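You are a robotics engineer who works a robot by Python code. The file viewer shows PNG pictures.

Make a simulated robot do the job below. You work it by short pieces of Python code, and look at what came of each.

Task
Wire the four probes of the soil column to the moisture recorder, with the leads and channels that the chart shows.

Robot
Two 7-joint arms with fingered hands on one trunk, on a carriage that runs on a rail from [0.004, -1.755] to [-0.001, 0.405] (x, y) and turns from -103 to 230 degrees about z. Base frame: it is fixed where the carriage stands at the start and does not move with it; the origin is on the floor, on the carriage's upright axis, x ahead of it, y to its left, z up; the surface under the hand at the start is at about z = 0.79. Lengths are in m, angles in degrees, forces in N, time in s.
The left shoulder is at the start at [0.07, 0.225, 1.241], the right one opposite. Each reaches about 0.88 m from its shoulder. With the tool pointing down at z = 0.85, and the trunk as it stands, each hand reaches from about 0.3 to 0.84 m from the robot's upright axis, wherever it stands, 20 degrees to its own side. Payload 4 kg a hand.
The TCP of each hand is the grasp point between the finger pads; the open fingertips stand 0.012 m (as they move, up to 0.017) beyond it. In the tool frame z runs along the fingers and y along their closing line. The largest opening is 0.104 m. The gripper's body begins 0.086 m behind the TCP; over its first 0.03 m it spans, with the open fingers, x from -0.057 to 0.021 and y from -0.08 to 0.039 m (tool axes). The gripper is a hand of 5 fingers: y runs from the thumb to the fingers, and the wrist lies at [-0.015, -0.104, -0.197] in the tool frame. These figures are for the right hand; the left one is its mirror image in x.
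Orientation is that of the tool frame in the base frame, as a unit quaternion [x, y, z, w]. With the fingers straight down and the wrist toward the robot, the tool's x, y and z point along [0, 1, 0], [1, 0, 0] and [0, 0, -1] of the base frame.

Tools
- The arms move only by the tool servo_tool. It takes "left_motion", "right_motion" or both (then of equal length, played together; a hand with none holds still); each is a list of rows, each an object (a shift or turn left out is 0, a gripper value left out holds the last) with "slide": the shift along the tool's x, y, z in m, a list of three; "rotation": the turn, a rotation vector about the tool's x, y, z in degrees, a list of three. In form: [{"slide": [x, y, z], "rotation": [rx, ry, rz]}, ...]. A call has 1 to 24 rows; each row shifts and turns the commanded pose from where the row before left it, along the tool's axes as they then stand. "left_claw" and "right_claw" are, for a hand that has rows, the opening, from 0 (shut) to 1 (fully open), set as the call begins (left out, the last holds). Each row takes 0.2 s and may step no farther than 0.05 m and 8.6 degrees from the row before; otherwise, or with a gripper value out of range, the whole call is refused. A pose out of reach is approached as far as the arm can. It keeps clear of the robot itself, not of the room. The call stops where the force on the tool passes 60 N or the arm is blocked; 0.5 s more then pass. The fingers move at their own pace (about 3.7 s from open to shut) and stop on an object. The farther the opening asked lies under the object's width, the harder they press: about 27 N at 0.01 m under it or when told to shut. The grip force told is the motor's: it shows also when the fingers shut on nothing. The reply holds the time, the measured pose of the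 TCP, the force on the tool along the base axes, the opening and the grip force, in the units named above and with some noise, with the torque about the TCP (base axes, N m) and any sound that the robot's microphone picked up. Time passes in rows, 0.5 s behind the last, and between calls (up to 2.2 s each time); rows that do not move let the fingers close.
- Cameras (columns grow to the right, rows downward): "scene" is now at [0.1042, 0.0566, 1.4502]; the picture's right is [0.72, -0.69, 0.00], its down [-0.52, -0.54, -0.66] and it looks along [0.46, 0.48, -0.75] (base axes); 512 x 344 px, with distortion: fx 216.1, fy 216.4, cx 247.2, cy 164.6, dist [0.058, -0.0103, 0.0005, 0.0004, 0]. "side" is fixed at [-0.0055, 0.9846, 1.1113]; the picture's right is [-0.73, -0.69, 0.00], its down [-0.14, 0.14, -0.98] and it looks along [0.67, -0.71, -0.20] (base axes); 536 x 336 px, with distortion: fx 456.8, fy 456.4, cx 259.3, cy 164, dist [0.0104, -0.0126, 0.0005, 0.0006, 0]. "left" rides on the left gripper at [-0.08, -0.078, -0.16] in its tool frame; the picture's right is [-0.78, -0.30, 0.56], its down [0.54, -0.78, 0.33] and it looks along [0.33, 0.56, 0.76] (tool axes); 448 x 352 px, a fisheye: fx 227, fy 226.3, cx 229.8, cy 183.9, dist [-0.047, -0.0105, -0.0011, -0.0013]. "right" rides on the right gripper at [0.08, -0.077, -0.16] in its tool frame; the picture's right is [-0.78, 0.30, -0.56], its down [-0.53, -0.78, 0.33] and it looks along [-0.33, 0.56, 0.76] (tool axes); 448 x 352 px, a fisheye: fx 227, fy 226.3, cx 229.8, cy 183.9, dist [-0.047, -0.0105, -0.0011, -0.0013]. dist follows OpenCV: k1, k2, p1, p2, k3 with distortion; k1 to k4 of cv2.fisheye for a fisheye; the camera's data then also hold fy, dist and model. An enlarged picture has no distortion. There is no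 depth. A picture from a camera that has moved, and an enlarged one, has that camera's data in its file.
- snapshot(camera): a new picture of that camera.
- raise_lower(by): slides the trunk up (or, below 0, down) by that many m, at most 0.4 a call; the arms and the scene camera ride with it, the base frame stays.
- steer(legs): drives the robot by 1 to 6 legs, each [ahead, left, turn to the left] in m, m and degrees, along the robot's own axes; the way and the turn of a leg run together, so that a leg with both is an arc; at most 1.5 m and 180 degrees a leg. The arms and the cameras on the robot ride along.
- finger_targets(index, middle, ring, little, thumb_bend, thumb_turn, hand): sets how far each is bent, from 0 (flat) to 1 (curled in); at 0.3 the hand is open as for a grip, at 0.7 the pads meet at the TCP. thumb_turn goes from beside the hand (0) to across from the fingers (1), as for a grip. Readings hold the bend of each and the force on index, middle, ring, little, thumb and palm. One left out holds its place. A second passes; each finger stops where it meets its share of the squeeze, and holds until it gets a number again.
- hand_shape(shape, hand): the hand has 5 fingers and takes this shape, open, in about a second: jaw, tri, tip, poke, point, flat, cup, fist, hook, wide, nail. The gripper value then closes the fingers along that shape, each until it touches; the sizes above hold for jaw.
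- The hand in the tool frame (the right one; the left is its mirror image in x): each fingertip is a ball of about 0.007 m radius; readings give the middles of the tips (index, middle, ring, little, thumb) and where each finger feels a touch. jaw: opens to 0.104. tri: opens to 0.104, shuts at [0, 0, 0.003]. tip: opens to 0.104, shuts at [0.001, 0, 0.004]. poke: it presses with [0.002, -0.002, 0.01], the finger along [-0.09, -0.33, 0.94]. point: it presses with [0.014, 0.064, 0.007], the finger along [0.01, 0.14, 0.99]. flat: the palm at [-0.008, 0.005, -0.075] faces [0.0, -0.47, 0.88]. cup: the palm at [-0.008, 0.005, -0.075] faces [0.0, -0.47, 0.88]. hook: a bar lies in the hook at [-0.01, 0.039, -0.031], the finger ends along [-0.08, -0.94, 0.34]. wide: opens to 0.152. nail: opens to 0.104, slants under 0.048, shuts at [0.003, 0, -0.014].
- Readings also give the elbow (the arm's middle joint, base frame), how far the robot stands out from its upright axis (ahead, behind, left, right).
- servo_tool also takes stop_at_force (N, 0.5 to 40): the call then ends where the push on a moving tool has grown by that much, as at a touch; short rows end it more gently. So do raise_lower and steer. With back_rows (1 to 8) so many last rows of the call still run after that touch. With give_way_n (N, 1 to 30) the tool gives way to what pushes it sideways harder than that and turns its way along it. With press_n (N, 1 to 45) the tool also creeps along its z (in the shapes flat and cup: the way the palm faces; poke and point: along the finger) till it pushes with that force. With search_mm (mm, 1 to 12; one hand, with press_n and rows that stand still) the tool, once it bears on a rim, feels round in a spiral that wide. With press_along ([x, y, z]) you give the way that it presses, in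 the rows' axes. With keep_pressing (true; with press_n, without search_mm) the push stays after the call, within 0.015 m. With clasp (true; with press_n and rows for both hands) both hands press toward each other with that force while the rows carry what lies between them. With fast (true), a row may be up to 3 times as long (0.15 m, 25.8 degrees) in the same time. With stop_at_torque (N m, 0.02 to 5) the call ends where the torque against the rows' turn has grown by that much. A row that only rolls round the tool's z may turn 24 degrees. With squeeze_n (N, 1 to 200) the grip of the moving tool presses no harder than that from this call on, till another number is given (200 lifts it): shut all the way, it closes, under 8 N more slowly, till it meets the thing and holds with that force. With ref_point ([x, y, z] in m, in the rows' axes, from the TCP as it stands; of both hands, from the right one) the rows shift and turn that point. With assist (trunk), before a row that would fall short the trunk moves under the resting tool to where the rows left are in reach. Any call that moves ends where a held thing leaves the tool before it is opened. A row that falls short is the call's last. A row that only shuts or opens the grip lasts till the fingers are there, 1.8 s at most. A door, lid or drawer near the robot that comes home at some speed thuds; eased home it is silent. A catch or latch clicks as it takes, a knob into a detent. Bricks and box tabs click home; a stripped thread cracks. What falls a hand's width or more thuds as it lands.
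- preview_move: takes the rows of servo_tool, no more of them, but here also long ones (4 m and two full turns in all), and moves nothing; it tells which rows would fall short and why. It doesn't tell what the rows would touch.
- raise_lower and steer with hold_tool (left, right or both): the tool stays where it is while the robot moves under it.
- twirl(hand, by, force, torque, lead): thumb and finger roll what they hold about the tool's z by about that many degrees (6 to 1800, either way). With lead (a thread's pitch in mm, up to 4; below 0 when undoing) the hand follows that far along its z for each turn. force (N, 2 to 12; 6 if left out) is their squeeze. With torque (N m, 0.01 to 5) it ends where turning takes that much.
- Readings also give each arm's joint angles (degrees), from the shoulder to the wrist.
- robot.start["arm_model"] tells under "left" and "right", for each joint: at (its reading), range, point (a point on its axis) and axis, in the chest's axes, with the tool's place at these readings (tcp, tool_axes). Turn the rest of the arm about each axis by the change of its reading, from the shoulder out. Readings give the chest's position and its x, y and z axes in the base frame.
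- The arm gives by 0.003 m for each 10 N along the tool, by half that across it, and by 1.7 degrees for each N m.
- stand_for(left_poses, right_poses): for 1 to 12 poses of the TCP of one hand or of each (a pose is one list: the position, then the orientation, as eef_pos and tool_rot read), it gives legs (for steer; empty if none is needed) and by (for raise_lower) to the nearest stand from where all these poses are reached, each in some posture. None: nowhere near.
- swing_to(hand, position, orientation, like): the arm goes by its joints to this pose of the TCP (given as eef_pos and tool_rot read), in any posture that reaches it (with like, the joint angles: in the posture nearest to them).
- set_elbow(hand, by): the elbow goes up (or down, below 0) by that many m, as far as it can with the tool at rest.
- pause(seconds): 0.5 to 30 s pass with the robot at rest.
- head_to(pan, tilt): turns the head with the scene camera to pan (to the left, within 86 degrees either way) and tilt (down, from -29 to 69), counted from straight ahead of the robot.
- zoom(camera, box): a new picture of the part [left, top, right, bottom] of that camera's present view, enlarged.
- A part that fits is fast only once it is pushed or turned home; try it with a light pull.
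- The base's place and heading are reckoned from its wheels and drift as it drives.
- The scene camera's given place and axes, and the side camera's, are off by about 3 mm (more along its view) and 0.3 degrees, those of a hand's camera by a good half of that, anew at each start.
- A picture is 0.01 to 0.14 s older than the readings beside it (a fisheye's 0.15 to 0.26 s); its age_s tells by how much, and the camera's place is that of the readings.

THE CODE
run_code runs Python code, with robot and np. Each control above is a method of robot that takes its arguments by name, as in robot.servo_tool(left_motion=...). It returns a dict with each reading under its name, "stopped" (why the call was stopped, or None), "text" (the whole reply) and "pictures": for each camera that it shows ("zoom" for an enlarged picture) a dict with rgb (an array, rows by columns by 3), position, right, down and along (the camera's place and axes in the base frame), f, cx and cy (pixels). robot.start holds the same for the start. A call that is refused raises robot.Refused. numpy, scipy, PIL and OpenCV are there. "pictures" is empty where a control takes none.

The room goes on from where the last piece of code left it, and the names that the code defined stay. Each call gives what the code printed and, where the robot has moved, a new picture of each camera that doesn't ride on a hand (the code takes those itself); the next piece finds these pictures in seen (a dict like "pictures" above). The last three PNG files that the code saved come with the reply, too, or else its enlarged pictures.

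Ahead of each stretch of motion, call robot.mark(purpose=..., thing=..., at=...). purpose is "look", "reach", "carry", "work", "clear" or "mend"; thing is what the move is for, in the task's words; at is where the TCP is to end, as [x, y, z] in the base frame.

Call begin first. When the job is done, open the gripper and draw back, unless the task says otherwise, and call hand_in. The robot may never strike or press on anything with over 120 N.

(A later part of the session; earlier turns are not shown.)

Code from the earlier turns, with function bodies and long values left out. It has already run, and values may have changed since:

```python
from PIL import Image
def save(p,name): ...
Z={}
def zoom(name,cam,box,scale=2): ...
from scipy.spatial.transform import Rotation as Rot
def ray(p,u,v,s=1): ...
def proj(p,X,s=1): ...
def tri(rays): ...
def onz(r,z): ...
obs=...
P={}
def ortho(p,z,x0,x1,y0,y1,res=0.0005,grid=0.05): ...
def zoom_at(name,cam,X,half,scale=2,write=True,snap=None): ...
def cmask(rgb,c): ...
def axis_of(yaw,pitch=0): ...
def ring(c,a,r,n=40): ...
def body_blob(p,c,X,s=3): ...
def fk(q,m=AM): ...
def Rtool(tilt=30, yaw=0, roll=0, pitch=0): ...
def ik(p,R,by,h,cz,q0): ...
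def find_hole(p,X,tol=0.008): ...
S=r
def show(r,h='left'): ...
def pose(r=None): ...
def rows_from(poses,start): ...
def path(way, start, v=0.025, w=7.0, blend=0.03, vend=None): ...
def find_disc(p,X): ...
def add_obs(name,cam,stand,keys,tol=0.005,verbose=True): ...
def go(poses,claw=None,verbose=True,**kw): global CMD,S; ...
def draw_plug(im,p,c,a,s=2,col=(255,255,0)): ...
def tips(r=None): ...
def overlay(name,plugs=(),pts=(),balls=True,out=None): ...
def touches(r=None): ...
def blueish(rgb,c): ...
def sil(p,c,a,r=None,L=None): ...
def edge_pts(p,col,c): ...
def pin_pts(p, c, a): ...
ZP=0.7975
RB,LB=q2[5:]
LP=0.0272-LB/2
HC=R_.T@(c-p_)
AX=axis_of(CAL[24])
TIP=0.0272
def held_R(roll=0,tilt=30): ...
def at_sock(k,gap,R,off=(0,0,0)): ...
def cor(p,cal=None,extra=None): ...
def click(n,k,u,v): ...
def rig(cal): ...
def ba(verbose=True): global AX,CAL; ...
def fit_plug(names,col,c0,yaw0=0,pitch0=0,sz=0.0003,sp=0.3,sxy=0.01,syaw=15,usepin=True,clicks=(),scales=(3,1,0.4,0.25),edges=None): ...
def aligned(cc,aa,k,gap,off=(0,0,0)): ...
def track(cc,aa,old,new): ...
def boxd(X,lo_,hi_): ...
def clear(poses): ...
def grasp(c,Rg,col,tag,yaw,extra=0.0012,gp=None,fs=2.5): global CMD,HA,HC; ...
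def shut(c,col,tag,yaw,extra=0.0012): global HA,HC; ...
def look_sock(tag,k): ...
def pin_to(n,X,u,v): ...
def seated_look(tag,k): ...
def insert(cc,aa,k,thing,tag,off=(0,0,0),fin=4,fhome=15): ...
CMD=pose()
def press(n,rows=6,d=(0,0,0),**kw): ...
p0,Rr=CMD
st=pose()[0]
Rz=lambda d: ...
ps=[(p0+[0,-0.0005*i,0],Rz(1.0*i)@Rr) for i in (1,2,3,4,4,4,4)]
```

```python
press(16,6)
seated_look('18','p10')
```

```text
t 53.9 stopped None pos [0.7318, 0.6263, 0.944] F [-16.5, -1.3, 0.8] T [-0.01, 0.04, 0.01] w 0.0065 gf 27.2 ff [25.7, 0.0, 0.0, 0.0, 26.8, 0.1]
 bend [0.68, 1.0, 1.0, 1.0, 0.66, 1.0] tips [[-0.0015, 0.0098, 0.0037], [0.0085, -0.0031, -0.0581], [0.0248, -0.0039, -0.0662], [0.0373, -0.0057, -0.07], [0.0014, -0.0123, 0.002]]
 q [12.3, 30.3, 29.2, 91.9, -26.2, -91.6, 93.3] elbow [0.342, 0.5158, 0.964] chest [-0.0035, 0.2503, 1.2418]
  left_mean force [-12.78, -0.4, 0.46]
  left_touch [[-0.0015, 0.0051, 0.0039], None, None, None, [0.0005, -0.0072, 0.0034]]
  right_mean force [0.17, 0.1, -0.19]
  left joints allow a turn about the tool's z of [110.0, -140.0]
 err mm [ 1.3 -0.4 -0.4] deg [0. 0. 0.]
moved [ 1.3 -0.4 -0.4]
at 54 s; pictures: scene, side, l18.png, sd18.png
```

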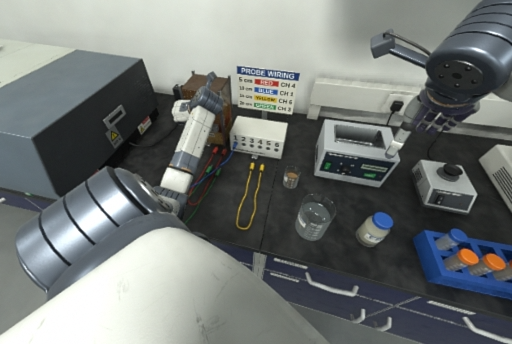

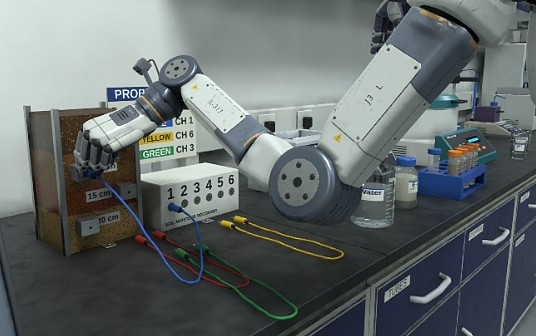

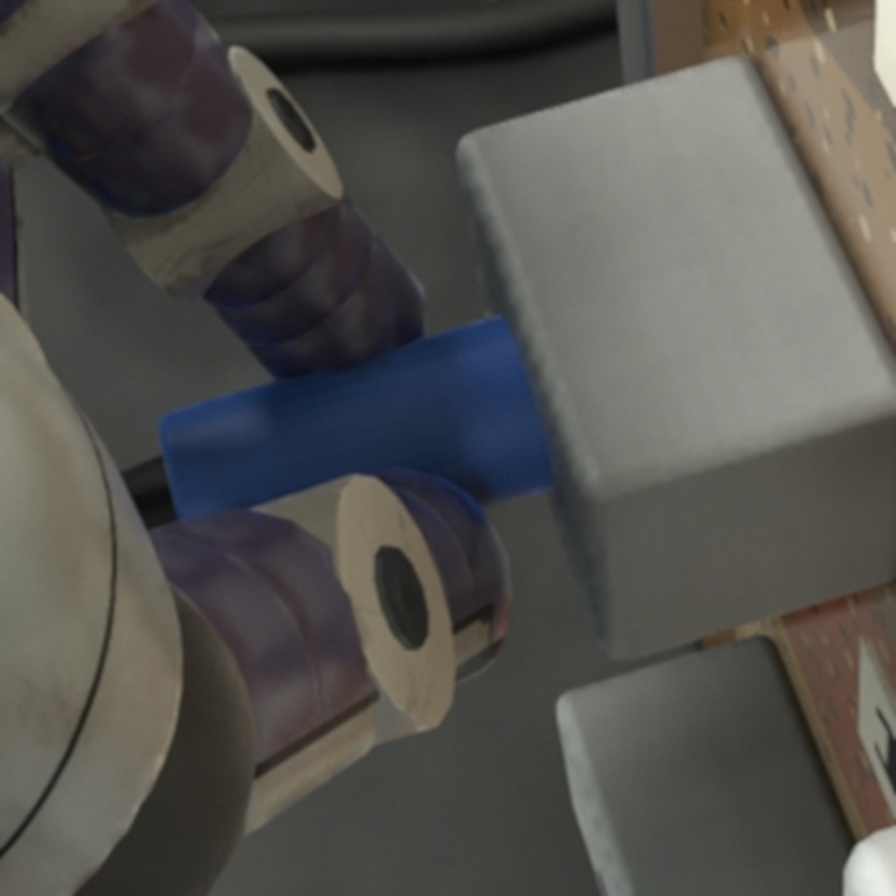

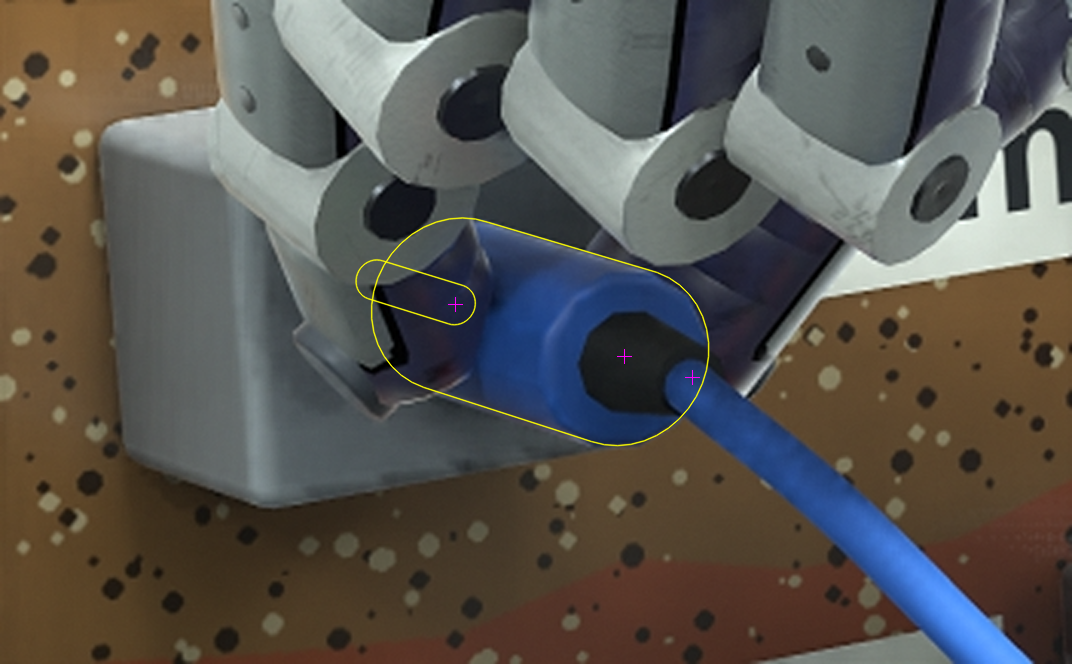

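```python
def pull(target=2.0):
    st=pose()[0]; d=(-S['left_ft_force'][0]+target)/1.85*1e-3
    go([(CMD[0]-AX*d*f,CMD[1]) for f in (0.35,0.7,1,1,1)]); print('moved',(pose()[0]-st)*1000)
pull()
seated_look('19','p10')
def full(name,cam='left'):
    p=robot.snapshot(camera=cam)['pictures'][cam]; p['cam']=cam; Z[name]=p; Image.fromarray(p['rgb']).resize((p['rgb'].shape[1]*2,p['rgb'].shape[0]*2),Image.LANCZOS).save(name+'.png'); return p
full('l19f'); zoom('sd19b','side',[70,165,290,305])['cam']='side'
```

```text
t 55.0 stopped None pos [0.7292, 0.626, 0.9434] F [2.3, 0.3, 0.9] T [0.02, 0.01, -0.11] w 0.0065 gf 27.6 ff [25.7, 0.0, 0.0, 0.1, 24.4, 0.1]
 bend [0.68, 1.0, 1.0, 1.0, 0.66, 1.0] tips [[-0.0015, 0.0098, 0.0037], [0.0085, -0.0031, -0.0581], [0.0248, -0.0039, -0.0662], [0.0373, -0.0057, -0.07], [-0.0024, -0.0117, 0.0027]]
 q [11.0, 29.7, 29.9, 93.9, -26.0, -91.4, 93.1] elbow [0.3331, 0.5144, 0.9624] chest [0.0001, 0.2508, 1.2417]
  left_mean force [1.54, 0.94, 0.49]
  left_touch [[-0.0008, 0.0057, 0.0041], None, None, None, [-0.0022, -0.0069, 0.0039]]
  right_mean force [0.25, -0.04, -0.17]
  left joints allow a turn about the tool's z of [110.0, -150.0]
 err mm [ 7.4 -0.2 -0.6] deg [-0.11 -0.3  -0.52]
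moved [-2.6 -0.3 -0.6]
at 55 s; pictures: scene, side, sd19.png, l19f.png, sd19b.png
```

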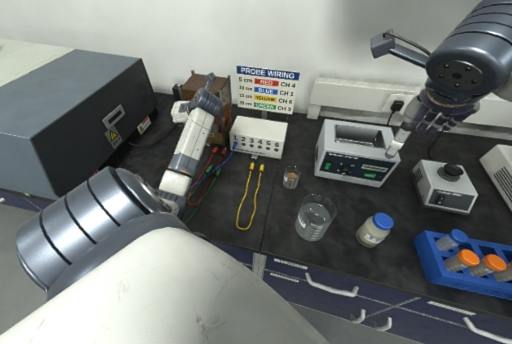

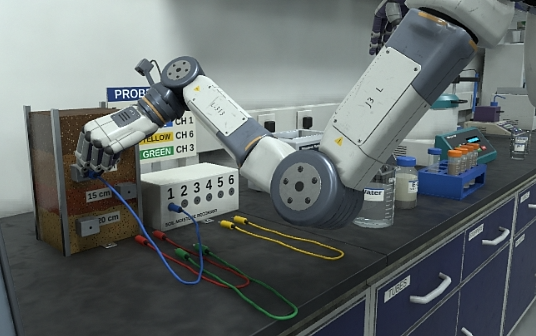

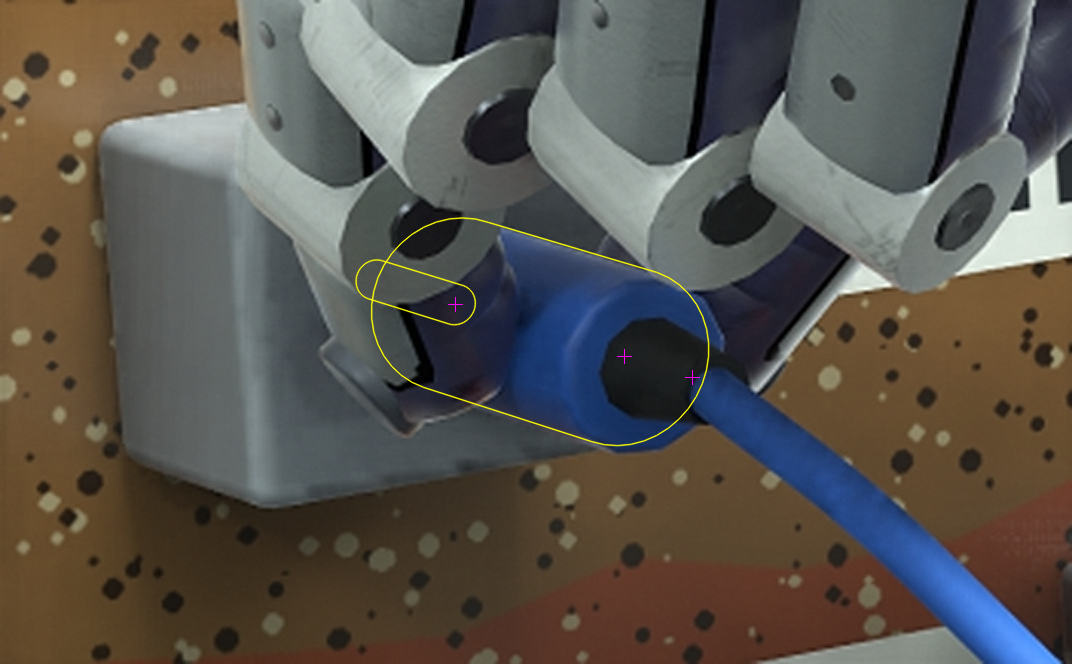

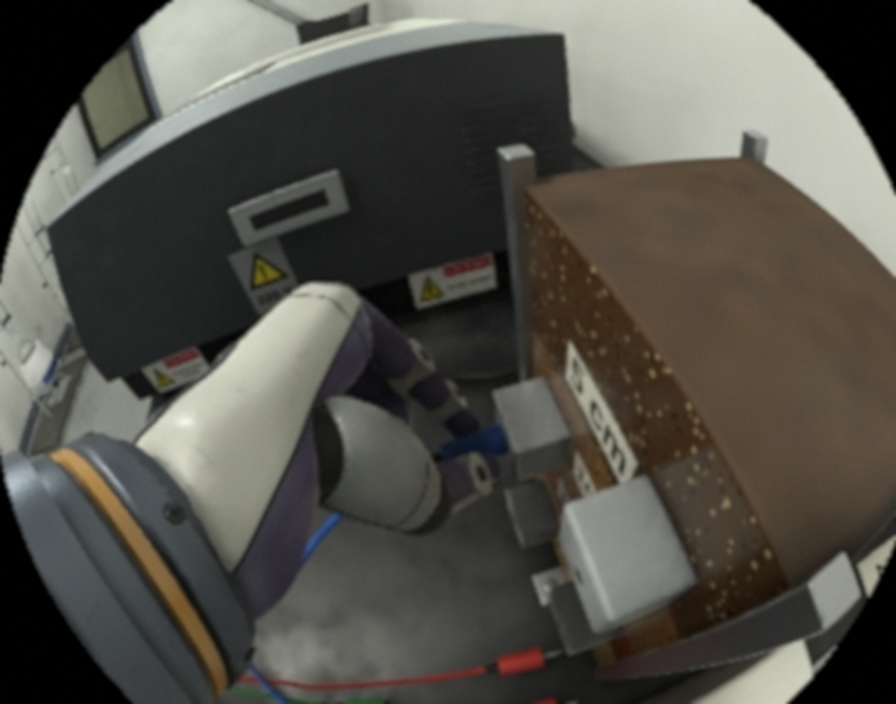

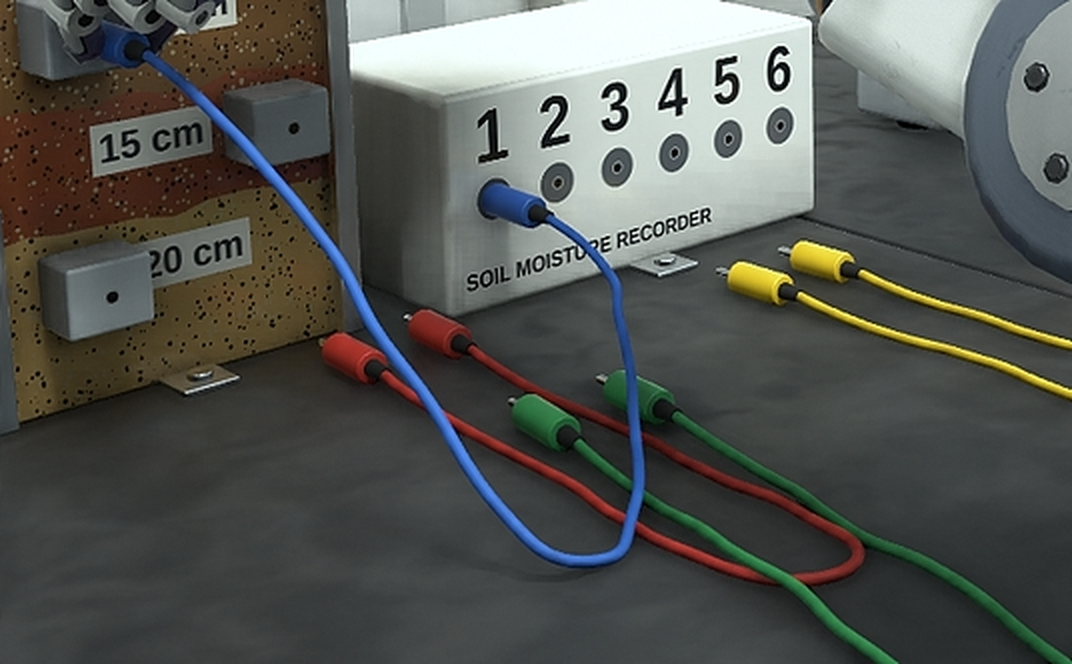

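```python
zoom_at('sc19','scene',np.array([0.63,0.48,0.8]),43)
zoom_at('sd19c','side',np.array([0.61,0.51,0.805]),50)
zoom_at('l19','left',P['p10']-AX*0.006,38)
```

```text
at 55 s; pictures: sc19.png, sd19c.png, l19.png
```

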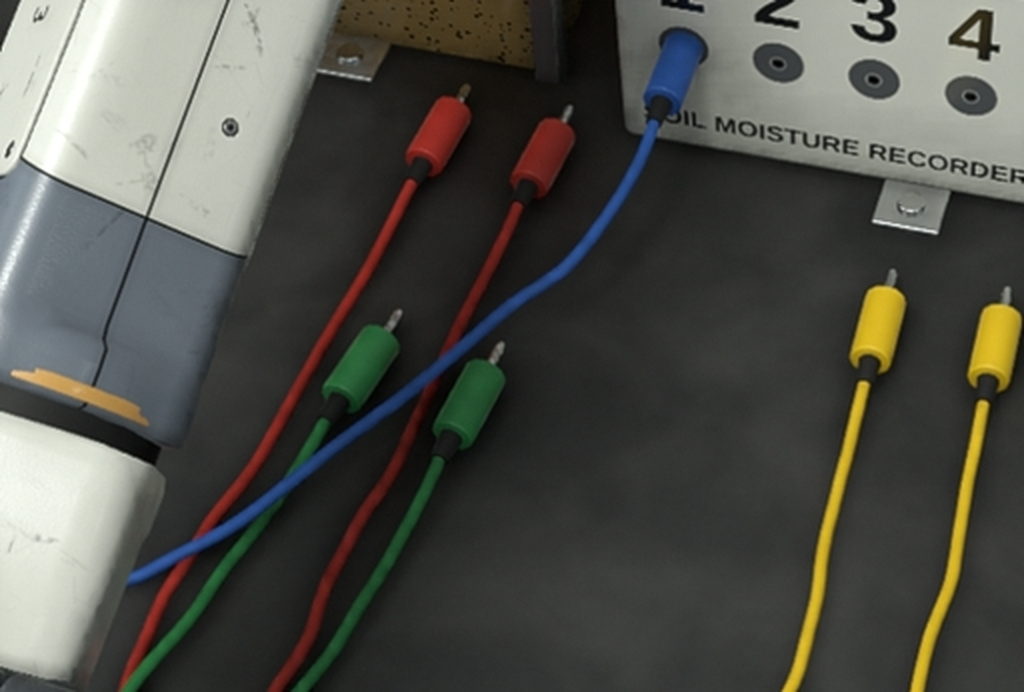

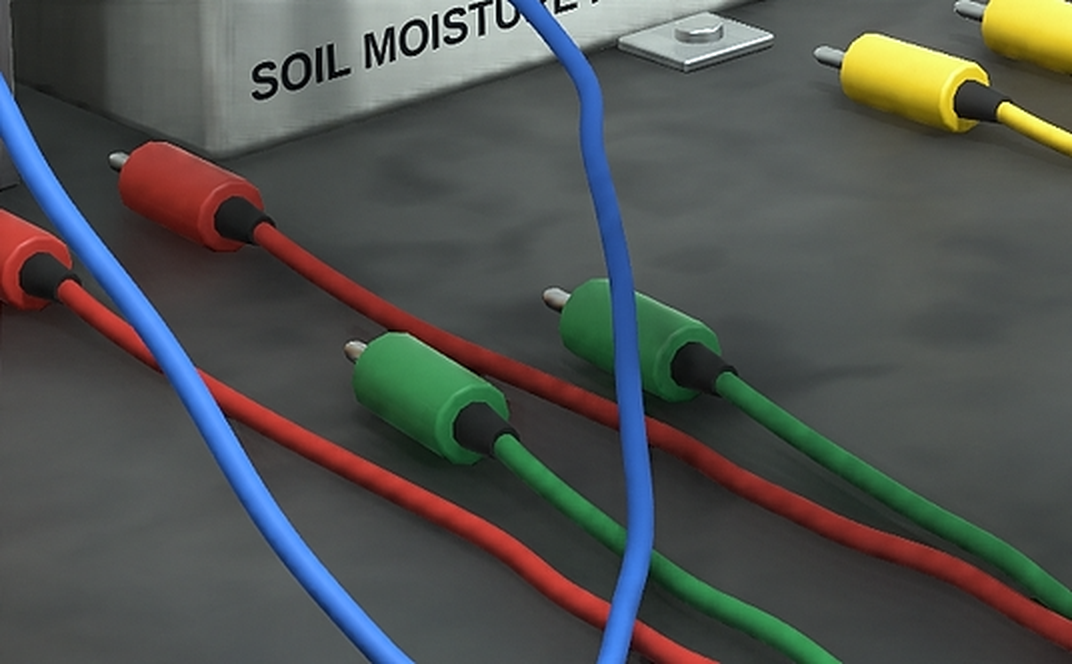

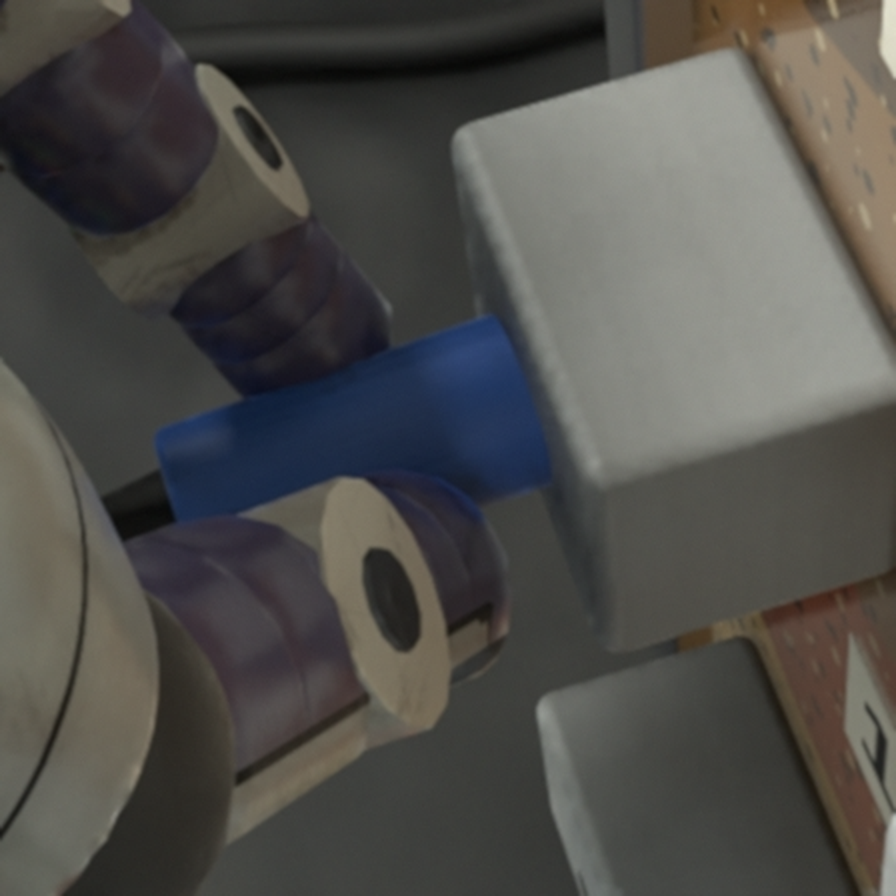

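```python
def dense(pts,n=400):
    pts=np.array(pts,float).reshape(-1,2); s=np.r_[0,np.cumsum(np.linalg.norm(np.diff(pts,axis=0),axis=1))]; t=np.linspace(0,s[-1],n)
    return np.stack([np.interp(t,s,pts[:,0]),np.interp(t,s,pts[:,1])],1)
def trace(n1,pts1,n2,pts2):
    A=cor(Z[n1]);B=cor(Z[n2]); R2=[ray(B,u,v,2) for u,v in dense(pts2)]; out=[]
    for u,v in np.array(pts1,float).reshape(-1,2):
        o,d=ray(A,u,v,2); e=[abs((o2-o)@np.cross(d,d2))/np.linalg.norm(np.cross(d,d2)) for o2,d2 in R2]; i=int(np.argmin(e))
        X=tri([(o,d),R2[i]])[0]; out.append(X); print(np.round(X,3),'miss %.1f'%(e[i]*1000))
    return np.array(out)
BL=trace('sc19',[652,125,630,180,600,228,568,268,510,305,470,340,430,374,390,406,340,442,290,484,230,527,180,556,135,578],
 'sd19b',[552,220,580,238,605,265,617,290,619,320,627,360,633,400,636,450,638,490,631,525,620,552,590,562,560,558])
for k in ('g1','g2','r1','r2','y1','y2'):
    X=tri([ray(cor(Z[n]),u,v,2) for n,u,v in obs[k]])[0]; P[k]=X; print(k,X)
print(onz(ray(cor(Z['sd19b']),590,562,2),0.797))
```

```text
[0.707 0.453 0.839] miss 0.6
[0.685 0.454 0.835] miss 0.0
[0.665 0.459 0.831] miss 0.1
[0.65  0.465 0.826] miss 0.1
[0.631 0.479 0.824] miss 0.1
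[0.617 0.488 0.82 ] miss 0.0
[0.603 0.497 0.816] miss 0.1
[0.59  0.507 0.813] miss 0.0
[0.574 0.518 0.81 ] miss 0.0
[0.559 0.53  0.803] miss 0.0
[0.56  0.556 0.771] miss 0.0
[0.53  0.556 0.795] miss 0.1
[0.521 0.568 0.791] miss 0.0
g1 [0.6138 0.5281 0.7983]
g2 [0.6088 0.4882 0.798 ]
r1 [0.7235 0.5405 0.7984]
r2 [0.7227 0.5005 0.798 ]
y1 [0.6738 0.3653 0.7977]
y2 [0.6754 0.3254 0.7978]
[0.5122 0.5873 0.797 ]
at 55 s; pictures: none, as the robot has not moved
```

```python
Z['sd19c']['cam']='side'
cg,ag,qg=fit_plug(['sc19','sd19c'],'g',P['g1'],-8,0,sz=0.001)
GP=np.array([0.0018,-0.001,0.005])
Rg=Rtool(30,-5,-1.5); g=np.r_[cg[:2],ZP]-Rg@GP+[0,-0.0015,0]; pre=g+[0.006,0,0.019]
def release(thing,up,claw=0.15):
    global CMD
    F=np.array(S['left_ft_force']); p0=CMD[0]+AX*F[0]/1.85*1e-3
    robot.mark(purpose='clear',thing=thing,at=(pose()[0]+up).tolist())
    go([(p0,CMD[1])]*2,claw=claw); CMD=pose()
    assert S['left_finger_force']<2
up=np.array([-0.012,-0.003,0.03]); p0,Rr=pose()
mk=lambda p0,Rr: path([(p0+up,Rr),(np.array([0.675,0.55,0.965]),Rtool(31,-2,2)),(pre+[0.012,0,0.05],Rg),(pre,Rg)],(p0,Rr),v=0.022,blend=0.025)
assert clear(mk(p0,Rr))>0.008
release('blue lead plug in the 10 cm probe',up,0.14)
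robot.mark(purpose='reach',thing='green lead plug',at=g.tolist())
go(mk(*CMD))
zoom_at('l20','left',cg+[0,0,0.006],48); c,a,q=fit_plug('l20','g',np.r_[cg[:2],ZP],qg[3]); overlay('l20',[(c,a)])
zoom_at('sd20','side',cg+[0,0,0.01],45); overlay('sd20',[(c,a)])
cs=P['p10']-AX*LB/2; zoom_at('sd20b','side',cs,24); overlay('sd20b',[(cs,AX)],balls=False)
```

```text
plug [0.6143 0.5276 0.7972] yaw -8.9 pitch 0.1 inl [0.53 0.45] [0, 0] cost 15.0
[(('knuck', 'p5'), 0.04), (('knuck', 'col'), 0.052), (('cuff', 'p5'), 0.054), (('cam', 'col'), 0.064)]
t 55.9 stopped None pos [0.7295, 0.6282, 0.9429] F [0.4, -0.4, 0.1] T [-0.03, -0.01, -0.01] w 0.0141 gf 0.0 ff [0.1, 0.0, 0.0, 0.0, 0.1, 0.1]
 bend [0.64, 1.0, 1.0, 1.0, 0.64, 1.0] tips [[-0.0013, 0.0131, 0.0037], [0.0085, -0.0031, -0.0581], [0.0248, -0.0039, -0.0662], [0.0373, -0.0057, -0.07], [-0.0025, -0.0157, 0.0029]]
 q [11.2, 29.7, 29.9, 93.6, -26.1, -91.4, 93.2] elbow [0.3334, 0.5131, 0.9581] chest [0.0, 0.2508, 1.2416]
  left joints allow a turn about the tool's z of [110.0, -150.0]
 err mm [ 6.5  2.  -1.1] deg [-0.04 -0.34 -0.27]
t 59.2 stopped None pos [0.6223, 0.5253, 0.8239] F [0.4, 0.1, 0.1] T [-0.02, 0.02, -0.01] w 0.0149 gf 0.1 ff [0.0, 0.0, 0.1, 0.1, 0.1, 0.0]
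 bend [0.63, 0.93, 0.95, 0.96, 0.64, 1.0] tips [[0.0001, 0.0147, 0.0039], [0.0083, -0.0045, -0.0465], [0.025, -0.0066, -0.0555], [0.0358, -0.008, -0.0618], [-0.0008, -0.0167, 0.0035]]
 q [-9.3, 13.6, 26.0, 110.1, -22.6, -84.1, 104.6] elbow [0.196, 0.498, 0.912] chest [-0.0012, 0.2508, 1.242]
  left joints allow a turn about the tool's z of [340.0, -220.0]
 err mm [ 2.9 -2.   2.2] deg [ 0.03 -0.36  0.22]
plug [0.6123 0.5291 0.7975] yaw 18.5 pitch 0.0 inl [0.13] [0] cost 11.9
at 59 s; pictures: scene, side, l20.png, sd20.png, sd20b.png
```

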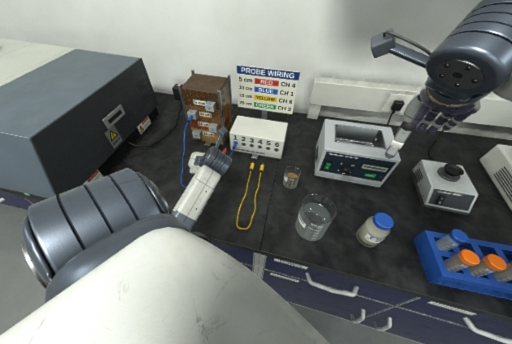

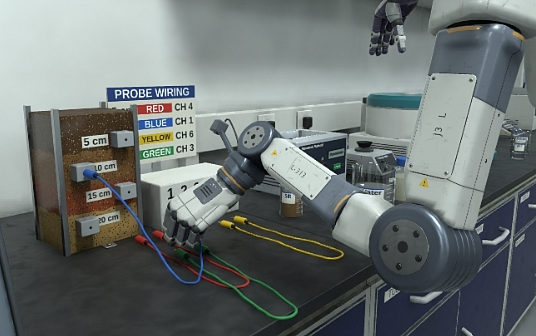

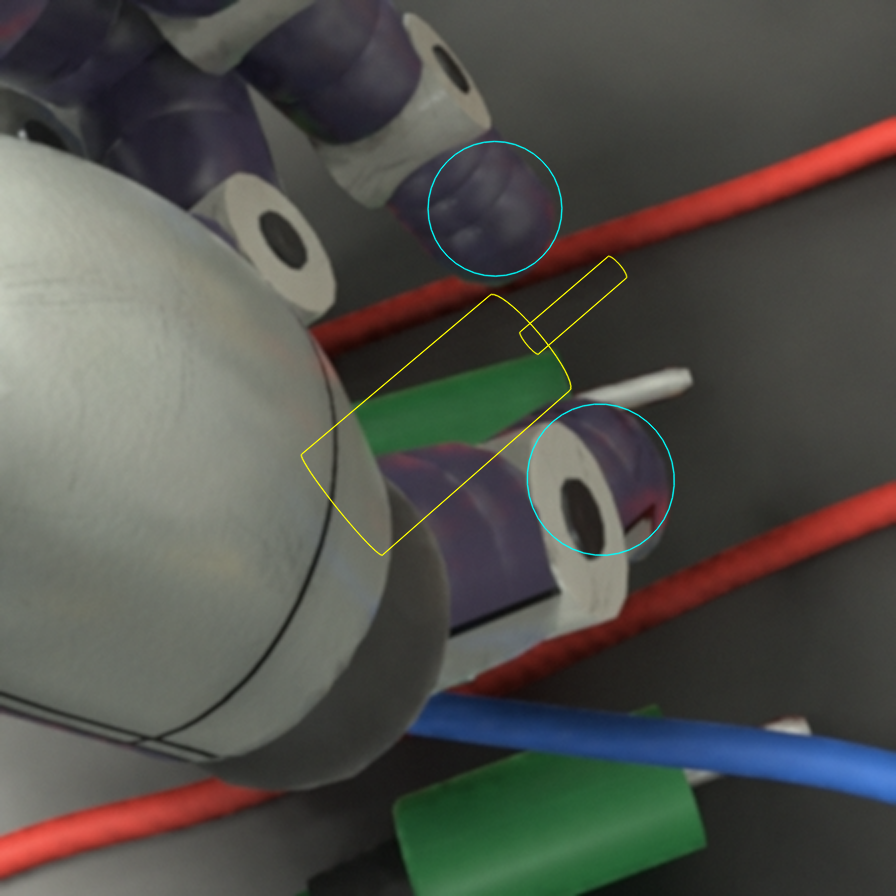

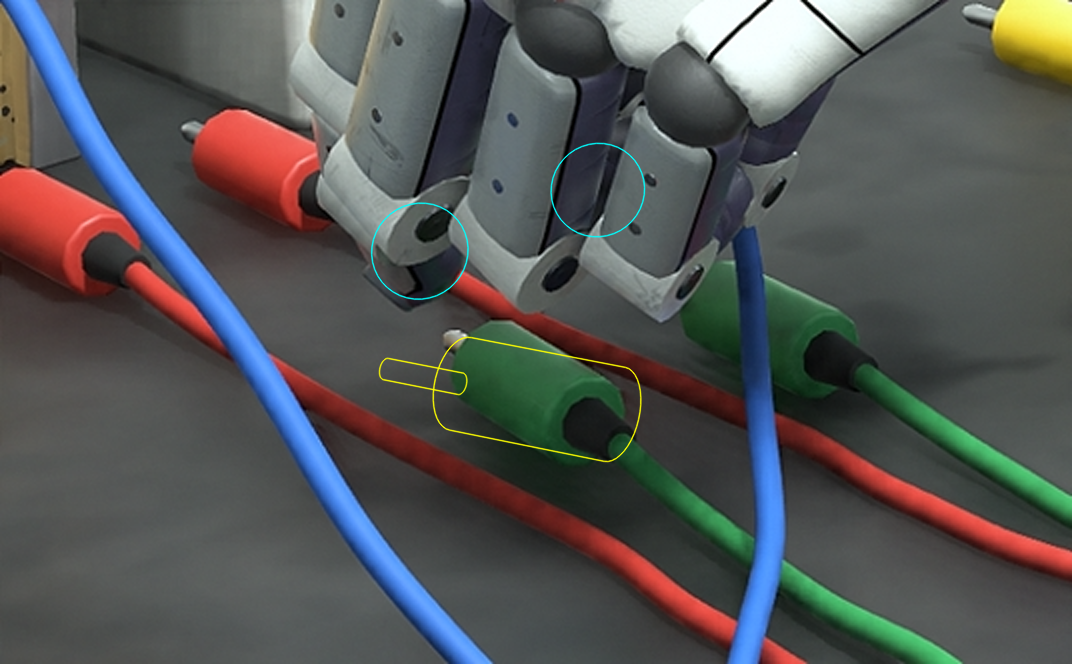

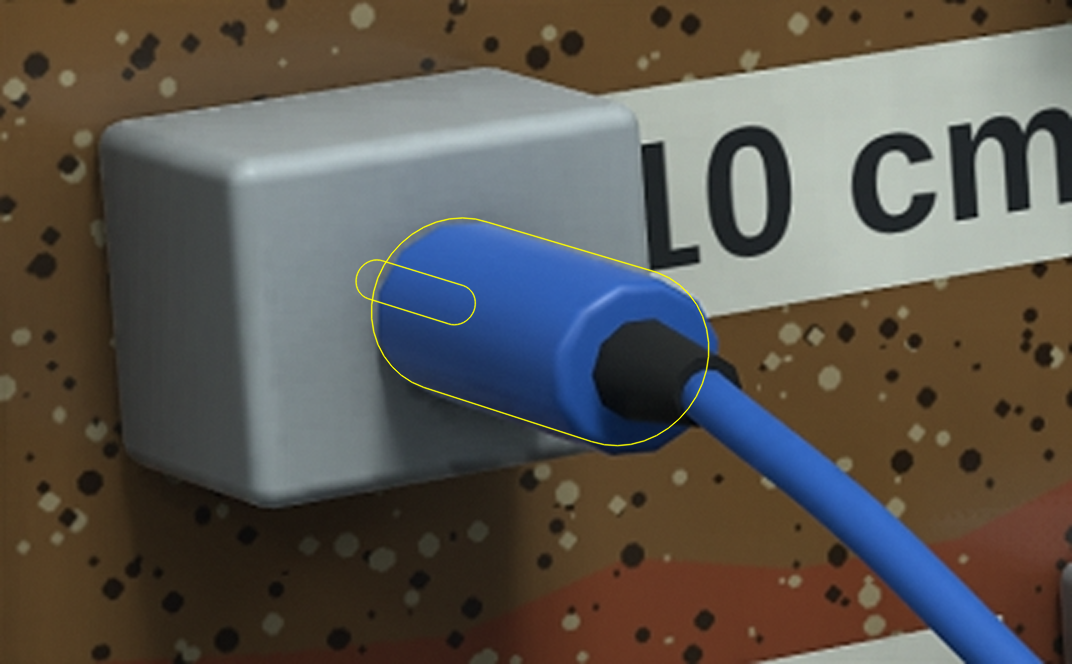

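```python
c,a,q=fit_plug('l20','g',np.r_[cg[:2],ZP],-8,syaw=3,usepin=False,clicks=[('l20',TIP,692,378)],edges={'l20':[360,403,450,379,545,355]})
overlay('l20',[(c,a)])
L=cor(Z['l20'])
for u,v in [(330,339),(400,309),(600,241),(480,688),(560,650),(700,575)]: print(onz(ray(L,u,v,2),0.793))
print(tips(), onz(ray(L,492,215,2),tips()[0][2]))
```

```text
plug [0.6131 0.5259 0.7975] yaw -8.5 pitch -0.0 inl [1.] [0] cost 1.1
[0.6048 0.5452 0.793 ]
[0.6136 0.5453 0.793 ]
[0.6384 0.5435 0.793 ]
[0.6058 0.5021 0.793 ]
[0.6151 0.5023 0.793 ]
[0.632  0.5035 0.793 ]
[[0.6254 0.5397 0.8201]
 [0.6234 0.5084 0.8217]] [0.6248 0.5391 0.8201]
at 59 s; pictures: l20.png
```

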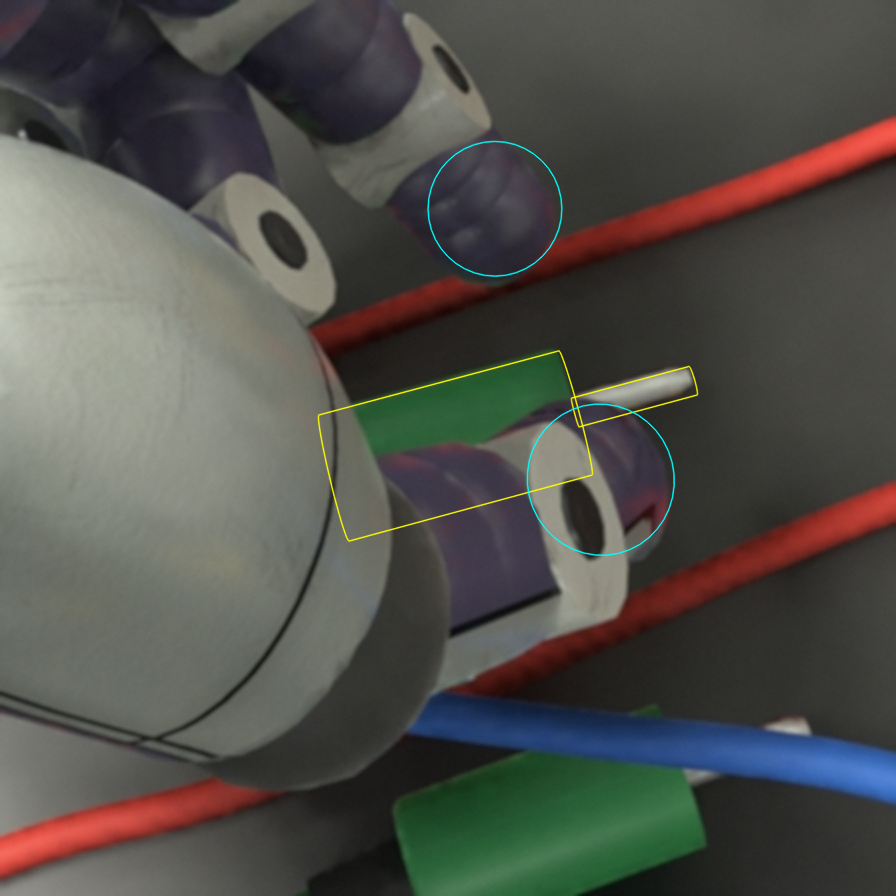

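```python
g=np.array([0.6130,0.5253,ZP+0.0052]); gp=Rg.T@(c-g); print(gp)
ok=grasp(c,Rg,'g','21',-5,gp=gp,fs=3.0,extra=0.0016)
if not ok: zoom_at('l21','left',c,42); overlay('l21',[(c,a)])
zoom_at('sd21','side',cg+[0,0,0.005],35); overlay('sd21',[])
```

```text
[0.0026 0.0008 0.0045]
t 61.7 stopped stopped in row 10 (left hand): the force on the tool changed by as much as was asked; the commanded pose now lies on the row's line, as far along as the tool got pos [0.6111, 0.5248, 0.8026] F [-0.2, 0.5, 1.2] T [0.03, 0.0, -0.04] w 0.0149 gf 0.1 ff [0.8, 0.0, 0.0, 0.0, 0.1, 0.1]
 bend [0.64, 0.93, 0.95, 0.96, 0.64, 1.0] tips [[0.0009, 0.0142, 0.004], [0.0083, -0.0045, -0.0465], [0.025, -0.0066, -0.0555], [0.0358, -0.008, -0.0618], [-0.0008, -0.0167, 0.0035]]
 q [-10.9, 11.8, 25.9, 108.9, -23.6, -81.4, 105.9] elbow [0.1845, 0.4948, 0.9138] chest [-0.0014, 0.2507, 1.242]
  left_touch [[0.0056, 0.0151, 0.0108], None, None, None, None]
  left joints allow a turn about the tool's z of [360.0, -210.0]
  stopped in row 10 (left hand) the force on the tool changed by as much as was asked; the commanded pose now lies on the row's line, as far along as the tool got
 err mm [-1.9 -0.5  4.1] deg [-0.06  0.11  0.19]
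touch z -9.999999999998899e-05
t 63.1 stopped None pos [0.6115, 0.526, 0.8039] F [-0.3, 1.0, 3.7] T [0.02, 0.0, 0.04] w 0.0037 gf 26.5 ff [26.1, 0.1, 0.1, 0.0, 26.2, 0.0]
 bend [0.67, 0.98, 1.0, 1.0, 0.67, 1.0] tips [[-0.0008, 0.0103, 0.0036], [0.0078, -0.0029, -0.0539], [0.0246, -0.0067, -0.0634], [0.0363, -0.0082, -0.068], [0.0, -0.0104, 0.0037]]
 q [-11.0, 11.8, 26.0, 108.8, -23.6, -81.1, 105.9] elbow [0.1845, 0.4948, 0.9138] chest [-0.0017, 0.2512, 1.2414]
  left_mean force [-0.41, 0.75, 4.4]
  left_touch [[-0.0004, 0.0061, 0.0055], None, None, None, [-0.0002, -0.0069, 0.0047]]
  right_mean force [-0.17, -0.19, 0.18]
  left joints allow a turn about the tool's z of [360.0, -210.0]
 err mm [0.4 1.2 2.9] deg [-0.01 -0.22  0.01]
[array([0.6151, 0.5317, 0.7992]), array([0.6134, 0.5188, 0.8001])]
plug [0.6128 0.5249 0.7976] yaw -7.3 pitch 0.0 inl [0.5] [8] cost 10.3
[ 0.002  -0.0008  0.0061] [-0.8639 -0.0429  0.5018]
at 63 s; pictures: scene, side, l21.png, sd21.png
```

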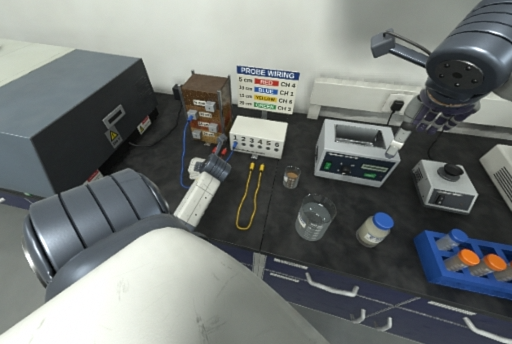

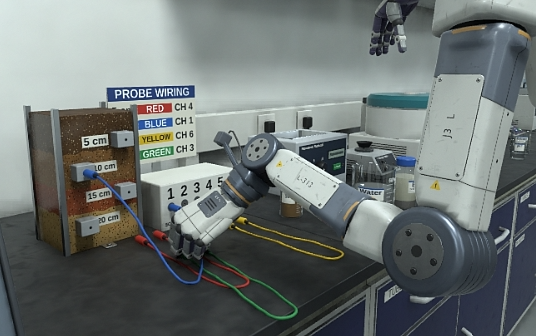

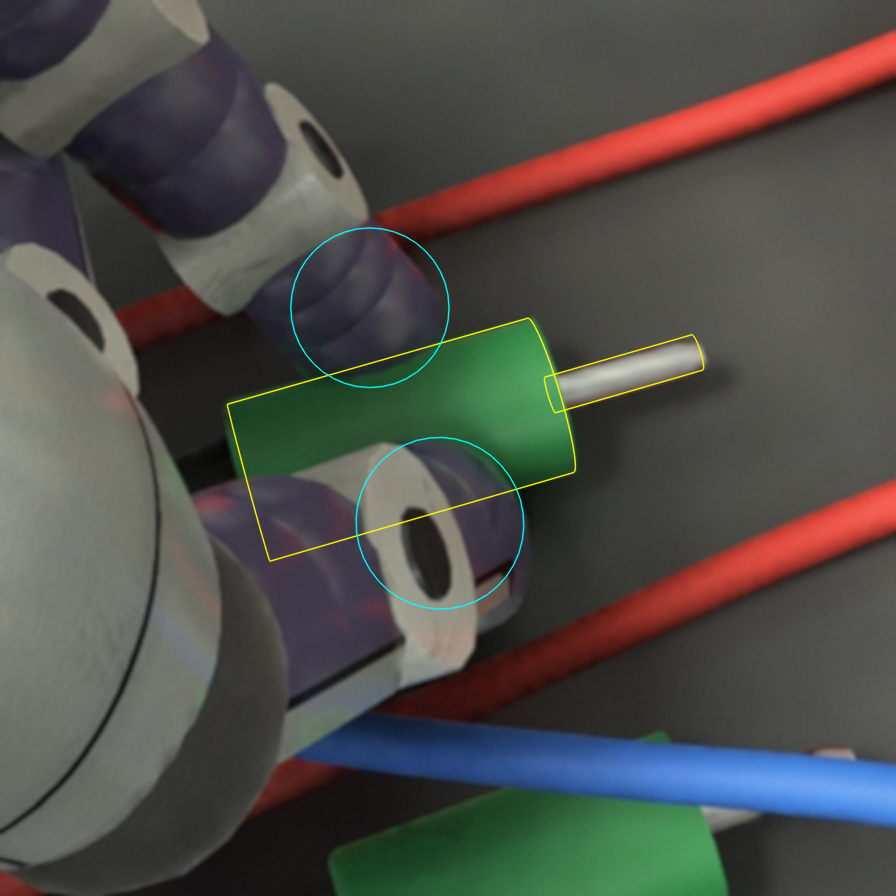

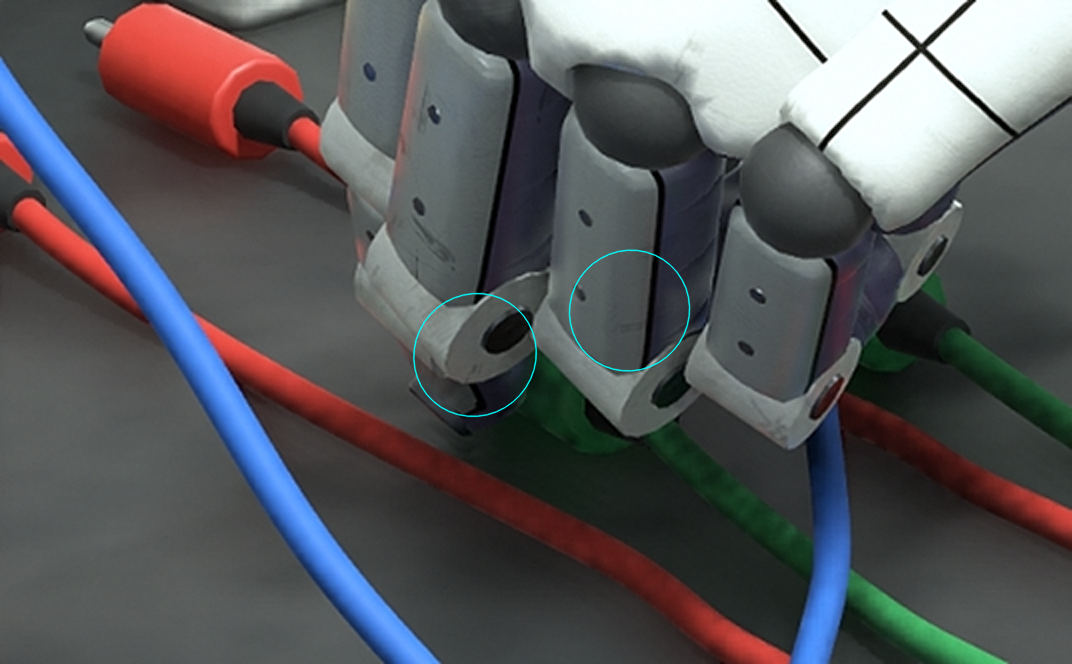

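```python
HC=HC+np.array([-0.0005,0.0005,-0.0003])
Ri=held_R(35,30); e=at_sock('p20',0.010,Ri)
robot.mark(purpose='carry',thing='green lead plug to the 20 cm probe',at=at_sock('p20',-LP,Ri)[0].tolist())
p0,Rr=CMD
ps=[(p0+[0,0,0.004],Rr),(p0+[0.003,0,0.012],Rr)]
ps+=path([(p0+[0.03,0.006,0.028],Rtool(30,2,4)),(e[0]+[-0.02,-0.02,0.0],Rz(5)@Ri),e],ps[-1],v=0.014,w=5,blend=0.025)
assert clear(ps+[at_sock('p20',-LP-0.003,Rz(4)@Ri)])>0.008
print(robot.preview_move(left_motion=rows_from(ps,CMD))['text'])
go(ps)
c,a=look_sock('22','p20')
```

```text
[(('knuck', 'p15'), 0.025), (('knuck', 'p10'), 0.027), (('cuff', 'p15'), 0.035), (('cam', 'rec'), 0.041)]
every row is in reach
left fingertips at the last pose, as now bent (base frame): [[0.71, 0.635, 0.849], [0.673, 0.596, 0.879], [0.656, 0.593, 0.875], [0.643, 0.592, 0.873], [0.71, 0.617, 0.837]]
t 64.5 stopped stopped in row 6 (left hand): the held thing left the tool; the commanded pose is now the measured one pos [0.6373, 0.531, 0.8263] F [0.5, -0.1, 0.8] T [-0.01, 0.01, 0.03] w 0.0 gf 13.8 ff [0.1, 0.0, 0.0, 0.0, 0.1, 0.1]
 bend [0.68, 0.94, 0.96, 0.97, 0.7, 1.0] tips [[-0.0023, 0.0055, 0.0049], [0.0083, -0.0043, -0.0499], [0.025, -0.0068, -0.0573], [0.0362, -0.0079, -0.063], [0.0033, -0.0055, 0.0022]]
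 q [-4.2, 13.5, 24.0, 105.2, -31.1, -87.0, 107.0] elbow [0.2184, 0.4835, 0.9109] chest [-0.0005, 0.2504, 1.2414]
  left joints allow a turn about the tool's z of [320.0, -220.0]
  stopped in row 6 (left hand) the held thing left the tool; the commanded pose is now the measured one
 err mm [-69.3 -94.1 -19.2] deg [-31.67   0.69  -2.26]
at 67 s; pictures: scene, side, l22.png, sd22.png
```

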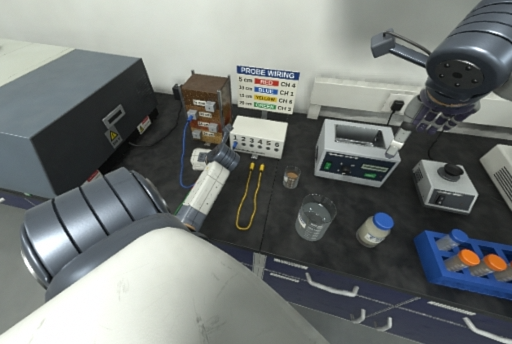

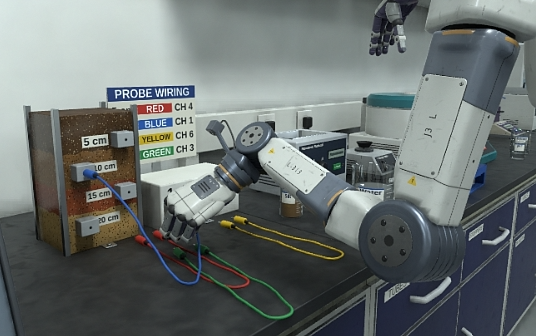

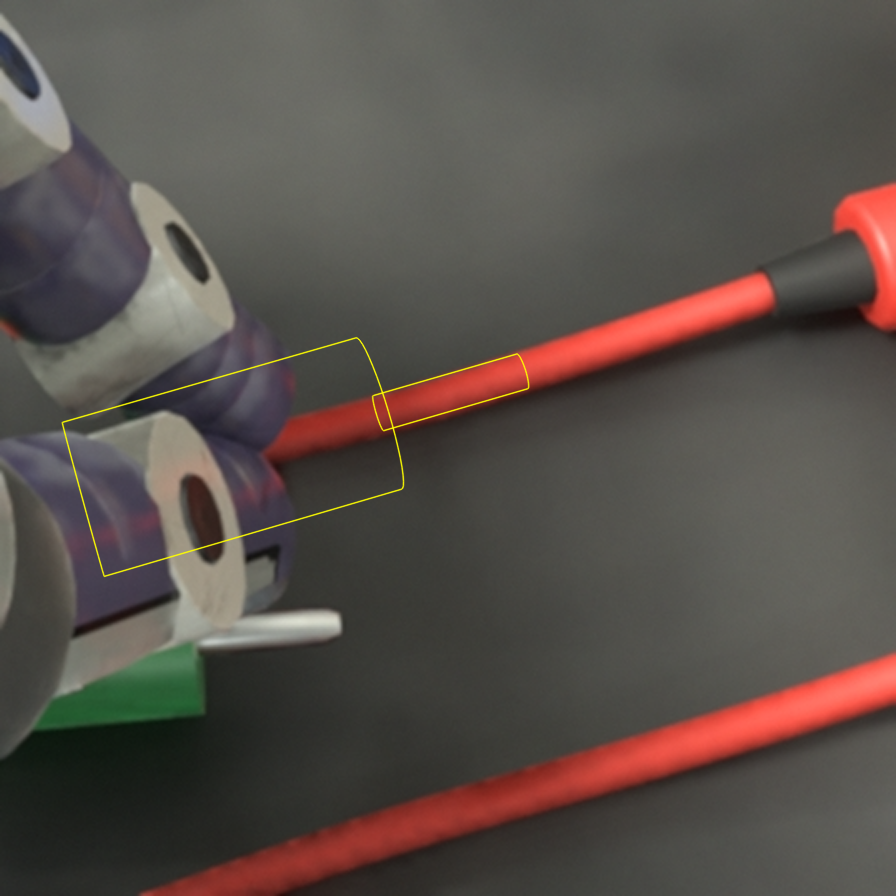

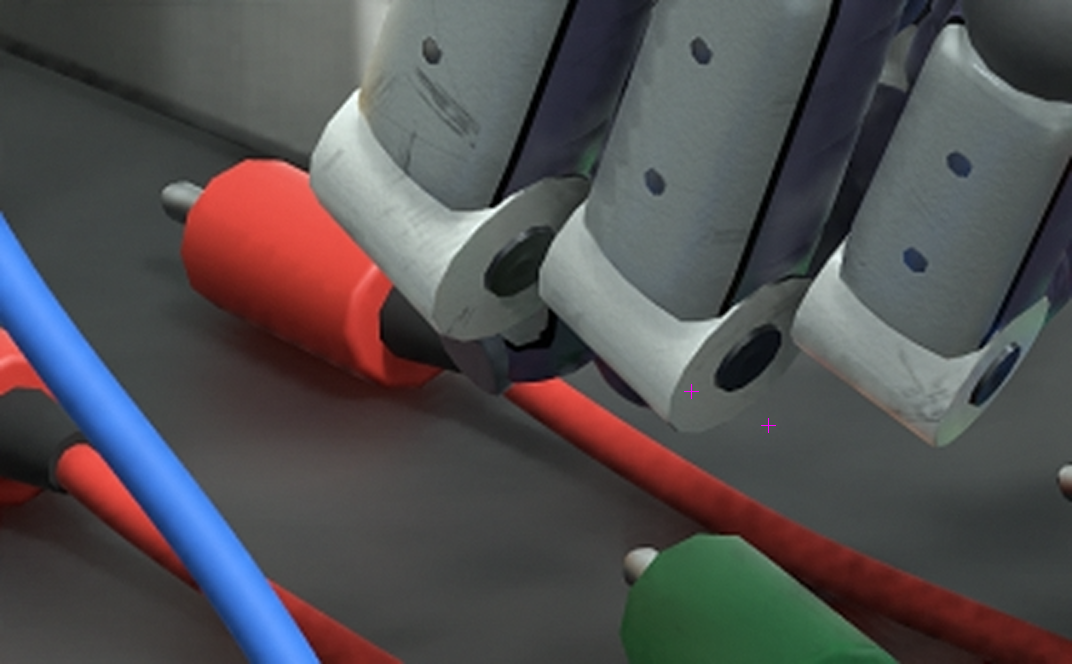

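```python
zoom_at('sd23','side',cg+[0,0,0.012],45); zoom_at('l23','left',cg+[0.005,-0.01,0],55)
c,a,q=fit_plug(['l22','sd23'],'g',np.r_[0.617,0.527,ZP],-18,syaw=10,usepin=False,clicks=[('l22',TIP,342,624)],edges={'l22':[40,730,120,722,200,714,204,680]})
overlay('sd23',[(c,a)]); overlay('l23',[(c,a)],balls=False); cg=c; qg=q
```

```text
plug [0.6187 0.5287 0.7972] yaw -13.7 pitch 0.1 inl [1.   0.22] [0, 0] cost 17.8
at 71 s; pictures: sd23.png, l23.png
```

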